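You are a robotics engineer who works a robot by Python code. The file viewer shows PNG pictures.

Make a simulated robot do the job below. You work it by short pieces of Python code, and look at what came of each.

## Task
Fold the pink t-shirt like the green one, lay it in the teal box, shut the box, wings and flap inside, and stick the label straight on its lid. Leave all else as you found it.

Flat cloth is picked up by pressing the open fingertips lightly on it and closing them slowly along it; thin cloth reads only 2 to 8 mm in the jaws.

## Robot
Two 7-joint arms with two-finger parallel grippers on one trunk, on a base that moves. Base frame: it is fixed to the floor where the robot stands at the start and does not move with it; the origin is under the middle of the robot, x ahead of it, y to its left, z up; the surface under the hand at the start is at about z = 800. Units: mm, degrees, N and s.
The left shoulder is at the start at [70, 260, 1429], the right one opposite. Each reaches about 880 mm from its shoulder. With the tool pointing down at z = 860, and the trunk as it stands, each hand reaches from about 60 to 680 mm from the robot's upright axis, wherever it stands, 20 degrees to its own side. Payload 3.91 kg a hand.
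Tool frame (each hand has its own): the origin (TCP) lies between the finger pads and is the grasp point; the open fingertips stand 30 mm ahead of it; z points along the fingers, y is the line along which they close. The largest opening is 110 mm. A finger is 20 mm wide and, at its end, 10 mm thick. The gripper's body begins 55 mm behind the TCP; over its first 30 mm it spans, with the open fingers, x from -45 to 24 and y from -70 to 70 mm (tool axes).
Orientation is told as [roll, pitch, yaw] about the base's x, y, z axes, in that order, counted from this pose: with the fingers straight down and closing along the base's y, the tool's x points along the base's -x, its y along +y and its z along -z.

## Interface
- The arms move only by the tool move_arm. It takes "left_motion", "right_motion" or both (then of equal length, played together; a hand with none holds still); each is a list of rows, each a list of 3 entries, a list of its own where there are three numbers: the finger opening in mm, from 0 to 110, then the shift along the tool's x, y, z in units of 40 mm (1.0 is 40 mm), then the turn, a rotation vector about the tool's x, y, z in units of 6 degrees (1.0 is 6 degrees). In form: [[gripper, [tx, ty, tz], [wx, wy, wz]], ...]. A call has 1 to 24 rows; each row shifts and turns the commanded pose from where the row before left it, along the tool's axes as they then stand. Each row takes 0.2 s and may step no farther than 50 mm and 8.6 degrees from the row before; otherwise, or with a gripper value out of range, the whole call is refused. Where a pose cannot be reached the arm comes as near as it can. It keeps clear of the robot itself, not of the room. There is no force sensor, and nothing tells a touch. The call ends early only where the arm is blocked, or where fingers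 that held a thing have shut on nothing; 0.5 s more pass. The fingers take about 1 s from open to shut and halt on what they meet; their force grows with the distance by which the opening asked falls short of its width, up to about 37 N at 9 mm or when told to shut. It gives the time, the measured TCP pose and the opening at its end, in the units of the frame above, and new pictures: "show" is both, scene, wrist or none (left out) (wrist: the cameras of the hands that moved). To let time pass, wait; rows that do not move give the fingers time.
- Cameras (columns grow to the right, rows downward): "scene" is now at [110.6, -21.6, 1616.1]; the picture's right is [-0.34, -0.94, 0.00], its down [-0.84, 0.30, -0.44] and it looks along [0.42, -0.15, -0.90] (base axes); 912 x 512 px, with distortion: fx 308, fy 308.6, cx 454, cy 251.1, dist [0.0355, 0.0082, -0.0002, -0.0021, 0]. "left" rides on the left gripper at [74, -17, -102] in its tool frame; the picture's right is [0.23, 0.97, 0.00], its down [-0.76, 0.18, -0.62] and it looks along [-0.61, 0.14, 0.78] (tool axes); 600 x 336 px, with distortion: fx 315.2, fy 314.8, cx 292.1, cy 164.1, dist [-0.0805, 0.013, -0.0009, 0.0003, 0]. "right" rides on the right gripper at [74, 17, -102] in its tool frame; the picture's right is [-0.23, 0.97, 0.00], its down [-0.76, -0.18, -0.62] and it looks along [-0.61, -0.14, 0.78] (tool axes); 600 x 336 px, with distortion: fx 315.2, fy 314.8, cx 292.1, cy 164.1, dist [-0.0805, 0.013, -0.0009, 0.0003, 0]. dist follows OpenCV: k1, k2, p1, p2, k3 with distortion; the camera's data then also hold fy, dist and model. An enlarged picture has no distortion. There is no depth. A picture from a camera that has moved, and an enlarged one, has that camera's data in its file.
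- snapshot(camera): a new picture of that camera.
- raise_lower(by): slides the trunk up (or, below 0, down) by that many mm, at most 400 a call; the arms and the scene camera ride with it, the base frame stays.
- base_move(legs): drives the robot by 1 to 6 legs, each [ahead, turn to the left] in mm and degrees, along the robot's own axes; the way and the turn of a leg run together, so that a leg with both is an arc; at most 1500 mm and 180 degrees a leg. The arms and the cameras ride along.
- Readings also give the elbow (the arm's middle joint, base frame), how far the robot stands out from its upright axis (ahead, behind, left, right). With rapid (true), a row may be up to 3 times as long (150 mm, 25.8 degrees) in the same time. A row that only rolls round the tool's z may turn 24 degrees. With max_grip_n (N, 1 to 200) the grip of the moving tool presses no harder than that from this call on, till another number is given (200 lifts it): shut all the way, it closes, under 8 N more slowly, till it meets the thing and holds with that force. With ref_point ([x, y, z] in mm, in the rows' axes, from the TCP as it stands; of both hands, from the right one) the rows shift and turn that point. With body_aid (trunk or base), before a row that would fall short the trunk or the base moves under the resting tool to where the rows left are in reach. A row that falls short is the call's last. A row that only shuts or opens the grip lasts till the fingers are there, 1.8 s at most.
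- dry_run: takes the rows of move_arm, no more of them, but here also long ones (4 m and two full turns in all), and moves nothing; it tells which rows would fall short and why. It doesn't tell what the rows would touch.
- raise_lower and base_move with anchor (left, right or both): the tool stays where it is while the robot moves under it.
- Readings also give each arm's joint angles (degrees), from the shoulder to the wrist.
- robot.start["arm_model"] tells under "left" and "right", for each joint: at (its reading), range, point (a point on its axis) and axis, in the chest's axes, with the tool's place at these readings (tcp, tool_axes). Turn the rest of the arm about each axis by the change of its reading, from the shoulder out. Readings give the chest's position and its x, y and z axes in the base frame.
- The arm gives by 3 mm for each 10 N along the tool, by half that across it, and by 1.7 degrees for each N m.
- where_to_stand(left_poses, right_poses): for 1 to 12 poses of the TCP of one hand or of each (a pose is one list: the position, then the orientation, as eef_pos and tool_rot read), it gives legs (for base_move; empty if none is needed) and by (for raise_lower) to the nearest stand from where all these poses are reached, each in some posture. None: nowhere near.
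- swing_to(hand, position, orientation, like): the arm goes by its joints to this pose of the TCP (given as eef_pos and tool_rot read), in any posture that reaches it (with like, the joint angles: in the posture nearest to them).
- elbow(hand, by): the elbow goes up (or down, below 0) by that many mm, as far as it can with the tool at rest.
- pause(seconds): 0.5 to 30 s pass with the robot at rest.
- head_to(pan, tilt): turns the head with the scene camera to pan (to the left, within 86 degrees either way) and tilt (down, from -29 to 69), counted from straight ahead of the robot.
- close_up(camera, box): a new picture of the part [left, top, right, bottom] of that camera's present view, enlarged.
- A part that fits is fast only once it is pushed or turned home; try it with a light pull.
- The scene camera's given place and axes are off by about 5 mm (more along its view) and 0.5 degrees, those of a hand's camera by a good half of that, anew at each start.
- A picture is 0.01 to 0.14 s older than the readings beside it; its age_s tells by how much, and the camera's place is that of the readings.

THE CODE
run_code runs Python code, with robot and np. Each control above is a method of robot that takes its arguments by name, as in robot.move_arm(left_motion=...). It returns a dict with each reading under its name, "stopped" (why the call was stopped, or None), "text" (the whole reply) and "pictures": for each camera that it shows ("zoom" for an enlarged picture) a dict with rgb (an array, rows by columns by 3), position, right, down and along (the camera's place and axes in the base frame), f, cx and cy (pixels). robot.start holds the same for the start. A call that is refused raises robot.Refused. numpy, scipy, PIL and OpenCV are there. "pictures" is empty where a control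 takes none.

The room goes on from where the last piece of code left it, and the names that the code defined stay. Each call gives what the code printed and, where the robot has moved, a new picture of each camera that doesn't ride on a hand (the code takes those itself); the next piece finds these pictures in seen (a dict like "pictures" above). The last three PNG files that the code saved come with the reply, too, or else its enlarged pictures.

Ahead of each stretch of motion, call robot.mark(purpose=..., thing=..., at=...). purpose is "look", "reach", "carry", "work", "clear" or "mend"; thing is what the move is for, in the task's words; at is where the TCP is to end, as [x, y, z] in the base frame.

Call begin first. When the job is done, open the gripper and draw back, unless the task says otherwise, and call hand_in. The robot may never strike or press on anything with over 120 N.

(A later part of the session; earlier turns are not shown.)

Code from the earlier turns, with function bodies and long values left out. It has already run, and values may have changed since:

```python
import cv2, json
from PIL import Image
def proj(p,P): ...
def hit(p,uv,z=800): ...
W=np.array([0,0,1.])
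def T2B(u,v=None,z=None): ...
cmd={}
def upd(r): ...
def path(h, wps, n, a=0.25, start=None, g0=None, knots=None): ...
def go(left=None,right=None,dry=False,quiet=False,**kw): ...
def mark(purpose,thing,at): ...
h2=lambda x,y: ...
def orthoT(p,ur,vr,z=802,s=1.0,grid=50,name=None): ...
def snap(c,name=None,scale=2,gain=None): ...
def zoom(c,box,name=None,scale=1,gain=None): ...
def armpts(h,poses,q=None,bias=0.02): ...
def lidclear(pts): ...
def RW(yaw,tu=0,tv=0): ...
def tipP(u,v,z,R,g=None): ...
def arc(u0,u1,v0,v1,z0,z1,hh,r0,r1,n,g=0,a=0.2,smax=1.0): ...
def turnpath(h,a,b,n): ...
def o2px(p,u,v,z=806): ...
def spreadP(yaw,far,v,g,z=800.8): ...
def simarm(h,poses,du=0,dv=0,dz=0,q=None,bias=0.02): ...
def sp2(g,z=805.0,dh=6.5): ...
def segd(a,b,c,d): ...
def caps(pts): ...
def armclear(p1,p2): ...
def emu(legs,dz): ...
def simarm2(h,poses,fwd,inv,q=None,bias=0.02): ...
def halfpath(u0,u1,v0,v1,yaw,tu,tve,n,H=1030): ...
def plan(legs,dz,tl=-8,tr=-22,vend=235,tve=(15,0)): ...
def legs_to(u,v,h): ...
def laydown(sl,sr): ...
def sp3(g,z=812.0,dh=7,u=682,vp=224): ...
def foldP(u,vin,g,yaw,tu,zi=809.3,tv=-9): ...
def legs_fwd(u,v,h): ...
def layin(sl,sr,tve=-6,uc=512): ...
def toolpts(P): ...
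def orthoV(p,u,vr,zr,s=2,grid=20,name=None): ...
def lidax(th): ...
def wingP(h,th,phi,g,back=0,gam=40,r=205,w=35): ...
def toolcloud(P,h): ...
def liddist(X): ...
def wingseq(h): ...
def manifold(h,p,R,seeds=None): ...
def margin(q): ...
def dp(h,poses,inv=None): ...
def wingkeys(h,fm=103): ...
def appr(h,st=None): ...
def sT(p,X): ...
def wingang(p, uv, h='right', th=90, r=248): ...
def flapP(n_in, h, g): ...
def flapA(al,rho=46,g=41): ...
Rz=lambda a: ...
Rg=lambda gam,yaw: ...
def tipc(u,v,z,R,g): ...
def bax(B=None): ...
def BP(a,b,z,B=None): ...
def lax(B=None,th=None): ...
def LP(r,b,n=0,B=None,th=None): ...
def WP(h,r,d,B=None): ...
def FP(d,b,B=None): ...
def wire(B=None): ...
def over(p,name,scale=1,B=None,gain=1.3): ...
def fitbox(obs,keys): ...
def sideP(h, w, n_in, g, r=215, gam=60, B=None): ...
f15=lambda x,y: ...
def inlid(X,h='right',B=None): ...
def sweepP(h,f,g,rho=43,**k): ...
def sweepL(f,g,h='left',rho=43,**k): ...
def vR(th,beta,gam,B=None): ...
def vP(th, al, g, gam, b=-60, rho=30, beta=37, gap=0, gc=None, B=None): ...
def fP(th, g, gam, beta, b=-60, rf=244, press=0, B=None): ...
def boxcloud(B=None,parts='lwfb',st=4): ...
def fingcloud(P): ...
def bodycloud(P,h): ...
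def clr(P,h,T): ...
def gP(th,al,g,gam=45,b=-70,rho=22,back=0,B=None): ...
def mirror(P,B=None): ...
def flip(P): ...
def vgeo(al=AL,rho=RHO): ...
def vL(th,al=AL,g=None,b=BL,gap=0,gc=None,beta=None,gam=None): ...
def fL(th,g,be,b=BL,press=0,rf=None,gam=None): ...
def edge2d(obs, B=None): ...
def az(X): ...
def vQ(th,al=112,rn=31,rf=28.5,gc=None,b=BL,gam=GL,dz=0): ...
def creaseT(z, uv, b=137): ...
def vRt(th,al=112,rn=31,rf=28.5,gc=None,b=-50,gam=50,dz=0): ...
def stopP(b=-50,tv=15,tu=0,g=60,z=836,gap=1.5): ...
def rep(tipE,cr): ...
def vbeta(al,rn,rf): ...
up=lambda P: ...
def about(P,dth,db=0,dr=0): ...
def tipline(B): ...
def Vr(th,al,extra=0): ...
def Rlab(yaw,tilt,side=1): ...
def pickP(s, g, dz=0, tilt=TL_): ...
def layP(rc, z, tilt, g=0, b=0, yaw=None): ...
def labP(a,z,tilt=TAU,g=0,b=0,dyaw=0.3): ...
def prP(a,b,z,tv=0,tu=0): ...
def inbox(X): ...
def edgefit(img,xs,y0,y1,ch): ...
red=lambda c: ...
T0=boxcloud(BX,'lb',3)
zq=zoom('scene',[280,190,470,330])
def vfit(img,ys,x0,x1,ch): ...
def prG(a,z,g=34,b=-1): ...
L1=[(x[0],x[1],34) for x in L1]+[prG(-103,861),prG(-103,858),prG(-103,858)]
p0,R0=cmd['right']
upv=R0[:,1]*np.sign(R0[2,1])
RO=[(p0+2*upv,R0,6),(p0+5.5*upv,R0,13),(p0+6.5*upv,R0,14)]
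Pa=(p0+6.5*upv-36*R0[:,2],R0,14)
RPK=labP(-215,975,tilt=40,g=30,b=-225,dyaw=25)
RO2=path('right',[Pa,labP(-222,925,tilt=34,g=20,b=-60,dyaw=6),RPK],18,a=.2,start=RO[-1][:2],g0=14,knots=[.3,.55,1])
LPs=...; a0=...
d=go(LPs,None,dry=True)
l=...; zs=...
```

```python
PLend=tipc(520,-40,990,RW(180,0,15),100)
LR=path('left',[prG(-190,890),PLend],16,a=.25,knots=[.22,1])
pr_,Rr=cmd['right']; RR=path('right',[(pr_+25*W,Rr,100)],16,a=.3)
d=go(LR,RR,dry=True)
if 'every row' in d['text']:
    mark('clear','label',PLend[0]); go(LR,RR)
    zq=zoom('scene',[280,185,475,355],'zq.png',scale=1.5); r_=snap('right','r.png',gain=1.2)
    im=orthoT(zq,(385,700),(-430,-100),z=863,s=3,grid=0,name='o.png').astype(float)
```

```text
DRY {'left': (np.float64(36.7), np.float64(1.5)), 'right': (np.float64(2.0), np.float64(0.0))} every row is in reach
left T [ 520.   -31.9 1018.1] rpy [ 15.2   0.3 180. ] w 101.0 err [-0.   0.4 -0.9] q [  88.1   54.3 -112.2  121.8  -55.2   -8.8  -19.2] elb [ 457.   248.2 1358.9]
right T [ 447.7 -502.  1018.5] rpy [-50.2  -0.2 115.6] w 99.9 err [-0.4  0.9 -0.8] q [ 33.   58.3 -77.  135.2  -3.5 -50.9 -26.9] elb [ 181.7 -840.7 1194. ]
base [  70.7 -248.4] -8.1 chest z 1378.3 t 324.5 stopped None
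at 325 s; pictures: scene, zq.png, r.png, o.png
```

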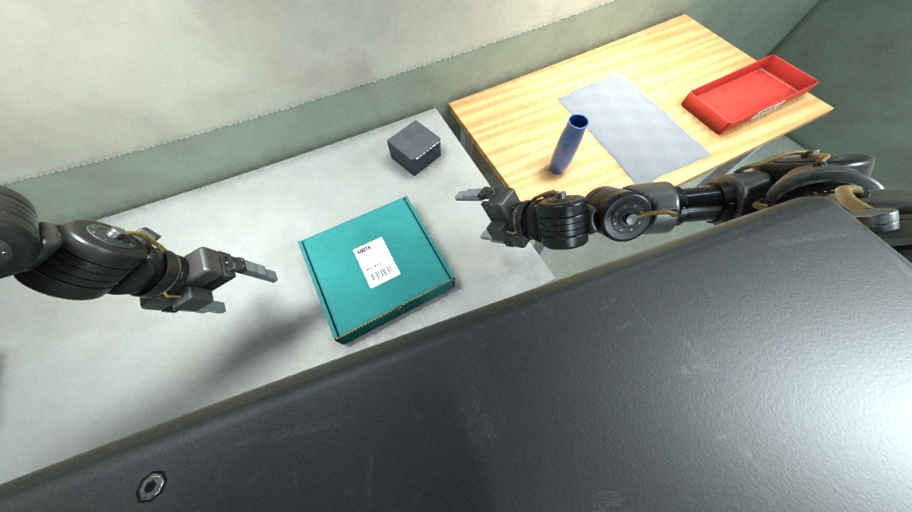

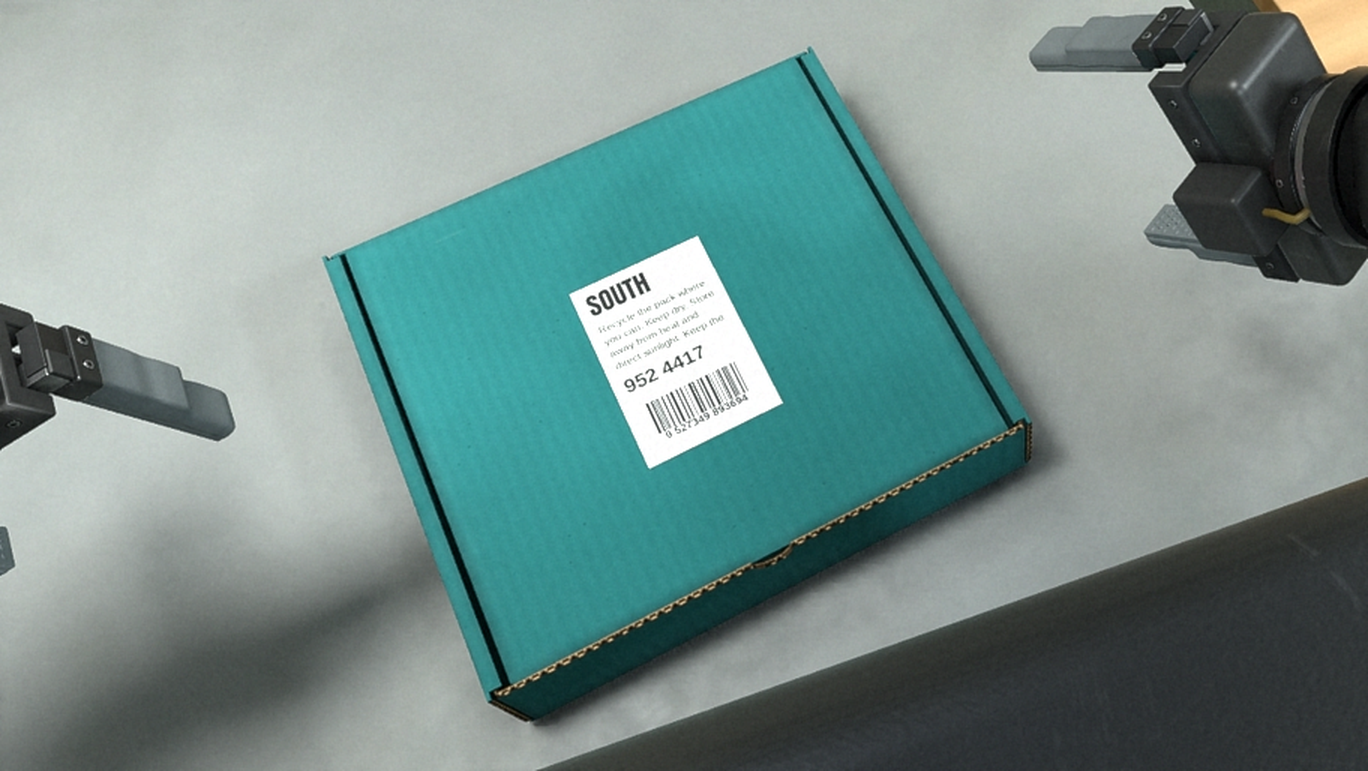

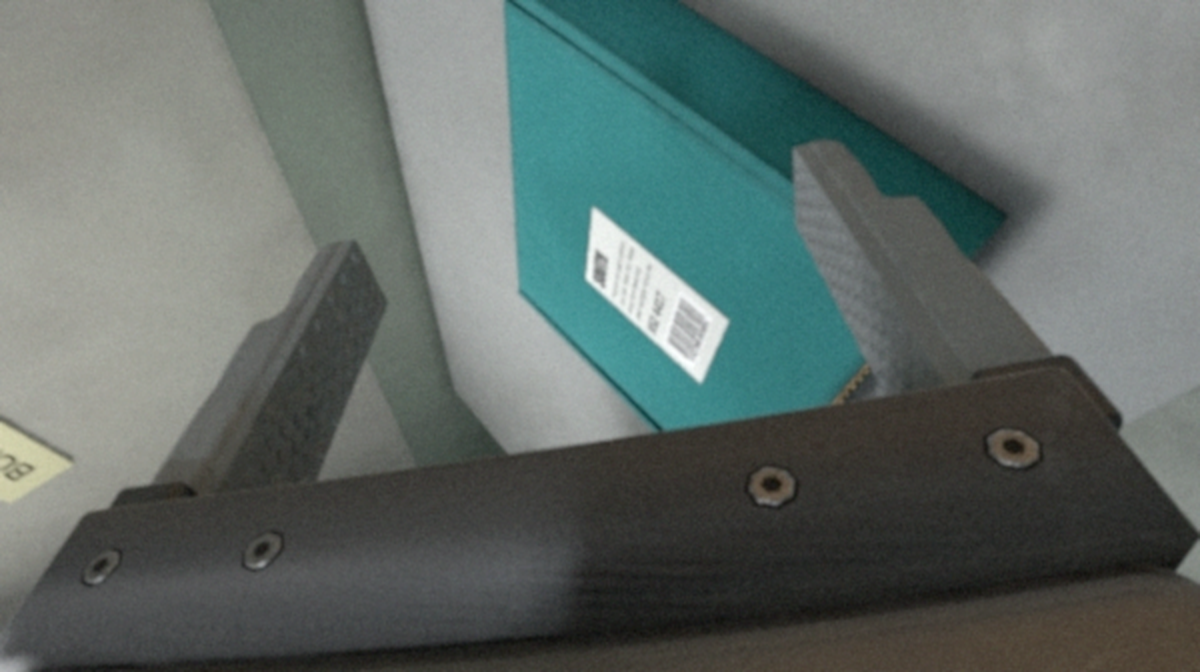

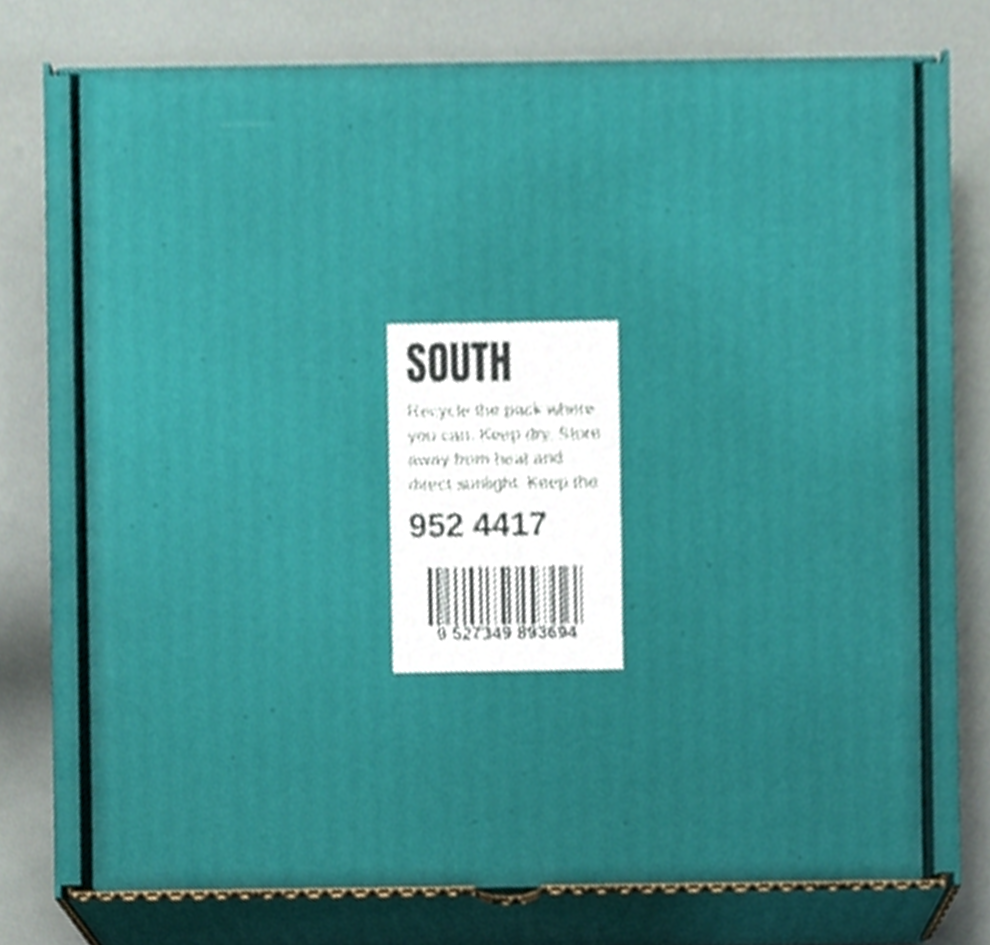

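```python
grn=lambda c:c[:,1]
print('box back',edgefit(im,range(120,890,10),52,80,red),'label top',edgefit(im,range(395,612,5),312,332,red),'label bottom',edgefit(im,range(400,616,5),661,681,red))
print('lid side',vfit(im,range(100,860,10),76,100,grn),'label left',vfit(im,range(330,665,6),380,400,red),'label right',vfit(im,range(330,665,6),611,631,red))
za=zoom('scene',[320,295,400,350]); upd(robot.pause(seconds=6)); zc=zoom('scene',[320,295,400,350])
Image.fromarray(np.vstack([np.clip(za['rgb']*1.3,0,255),np.clip(zc['rgb']*1.3,0,255)]).astype(np.uint8)).save('cmp.png')
sh=cv2.phaseCorrelate(za['rgb'][:,:,1].astype(np.float32),zc['rgb'][:,:,1].astype(np.float32)); print('shift px',sh)
zd=zoom('scene',[375,110,455,185],'zd.png'); 
for X0 in[(783.7,-479.4,800),(820.4,-590.3,800),(885.5,-444.7,800)]: print(proj(zd,T2B(*X0)).round())
```

```text
box back (0.82, 0.26) label top (0.84, 0.19) label bottom (0.95, 0.12)
lid side (-0.06, 3.16) label left (1.0, 0.17) label right (0.82, 0.16)
shift px ((0.13215626282214998, -0.24699297465321024), 1.0069259524051053)
[451. 451.]
[634. 308.]
[291. 325.]
at 331 s; pictures: scene, cmp.png, zd.png
```

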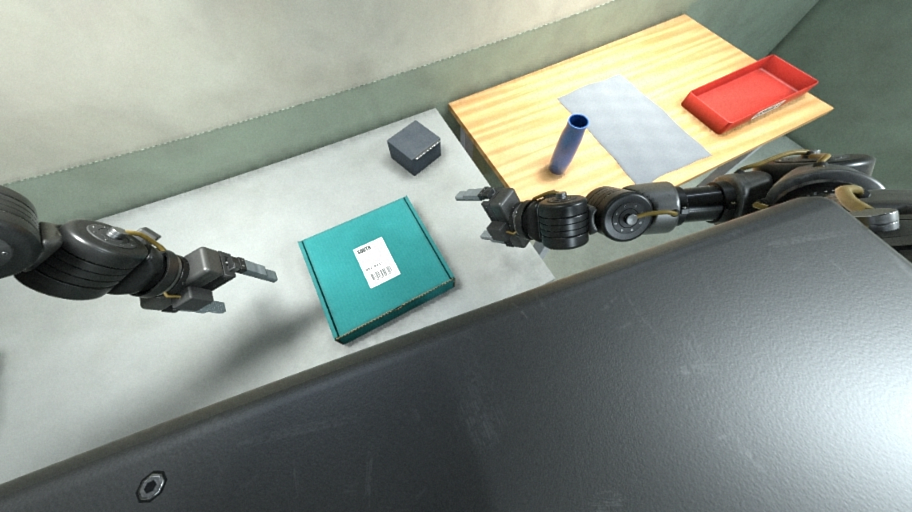

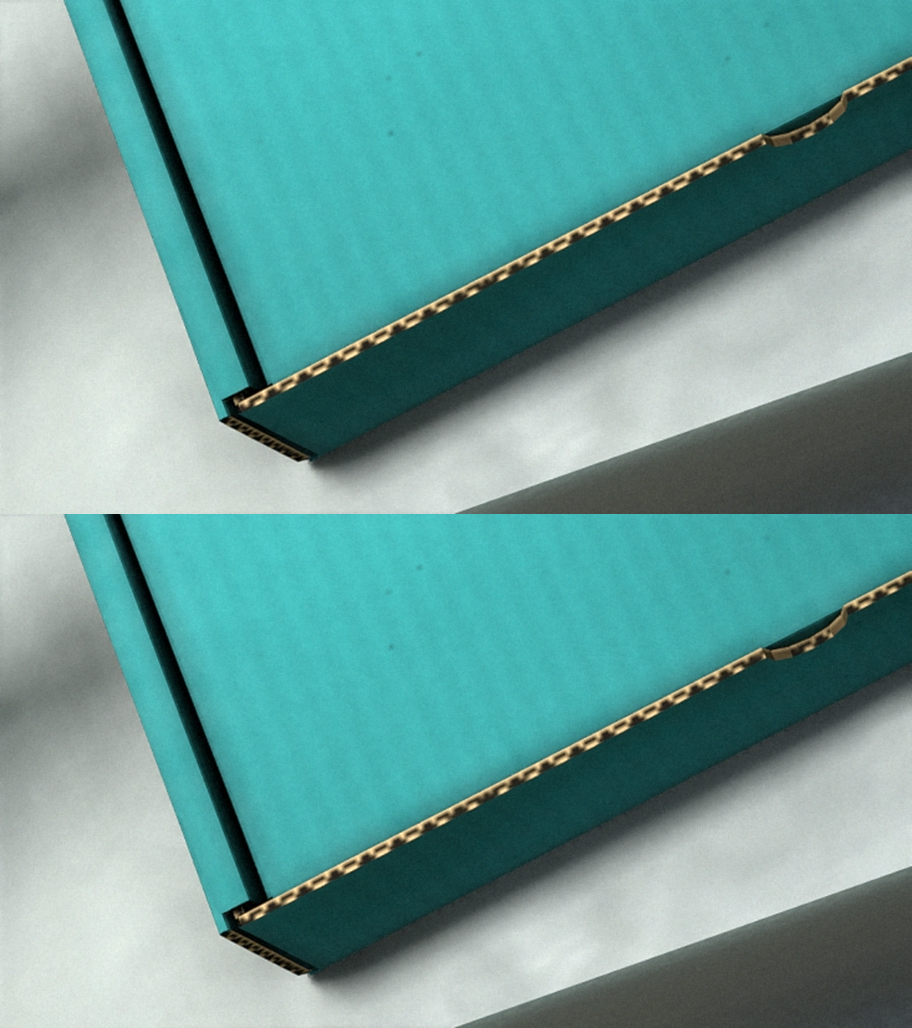

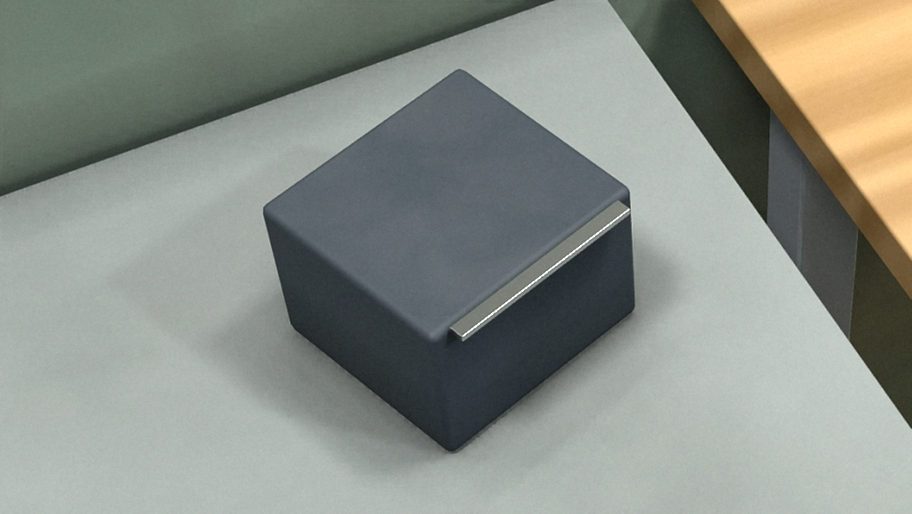

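Request:
hand_in()

```text
Handed in.
```

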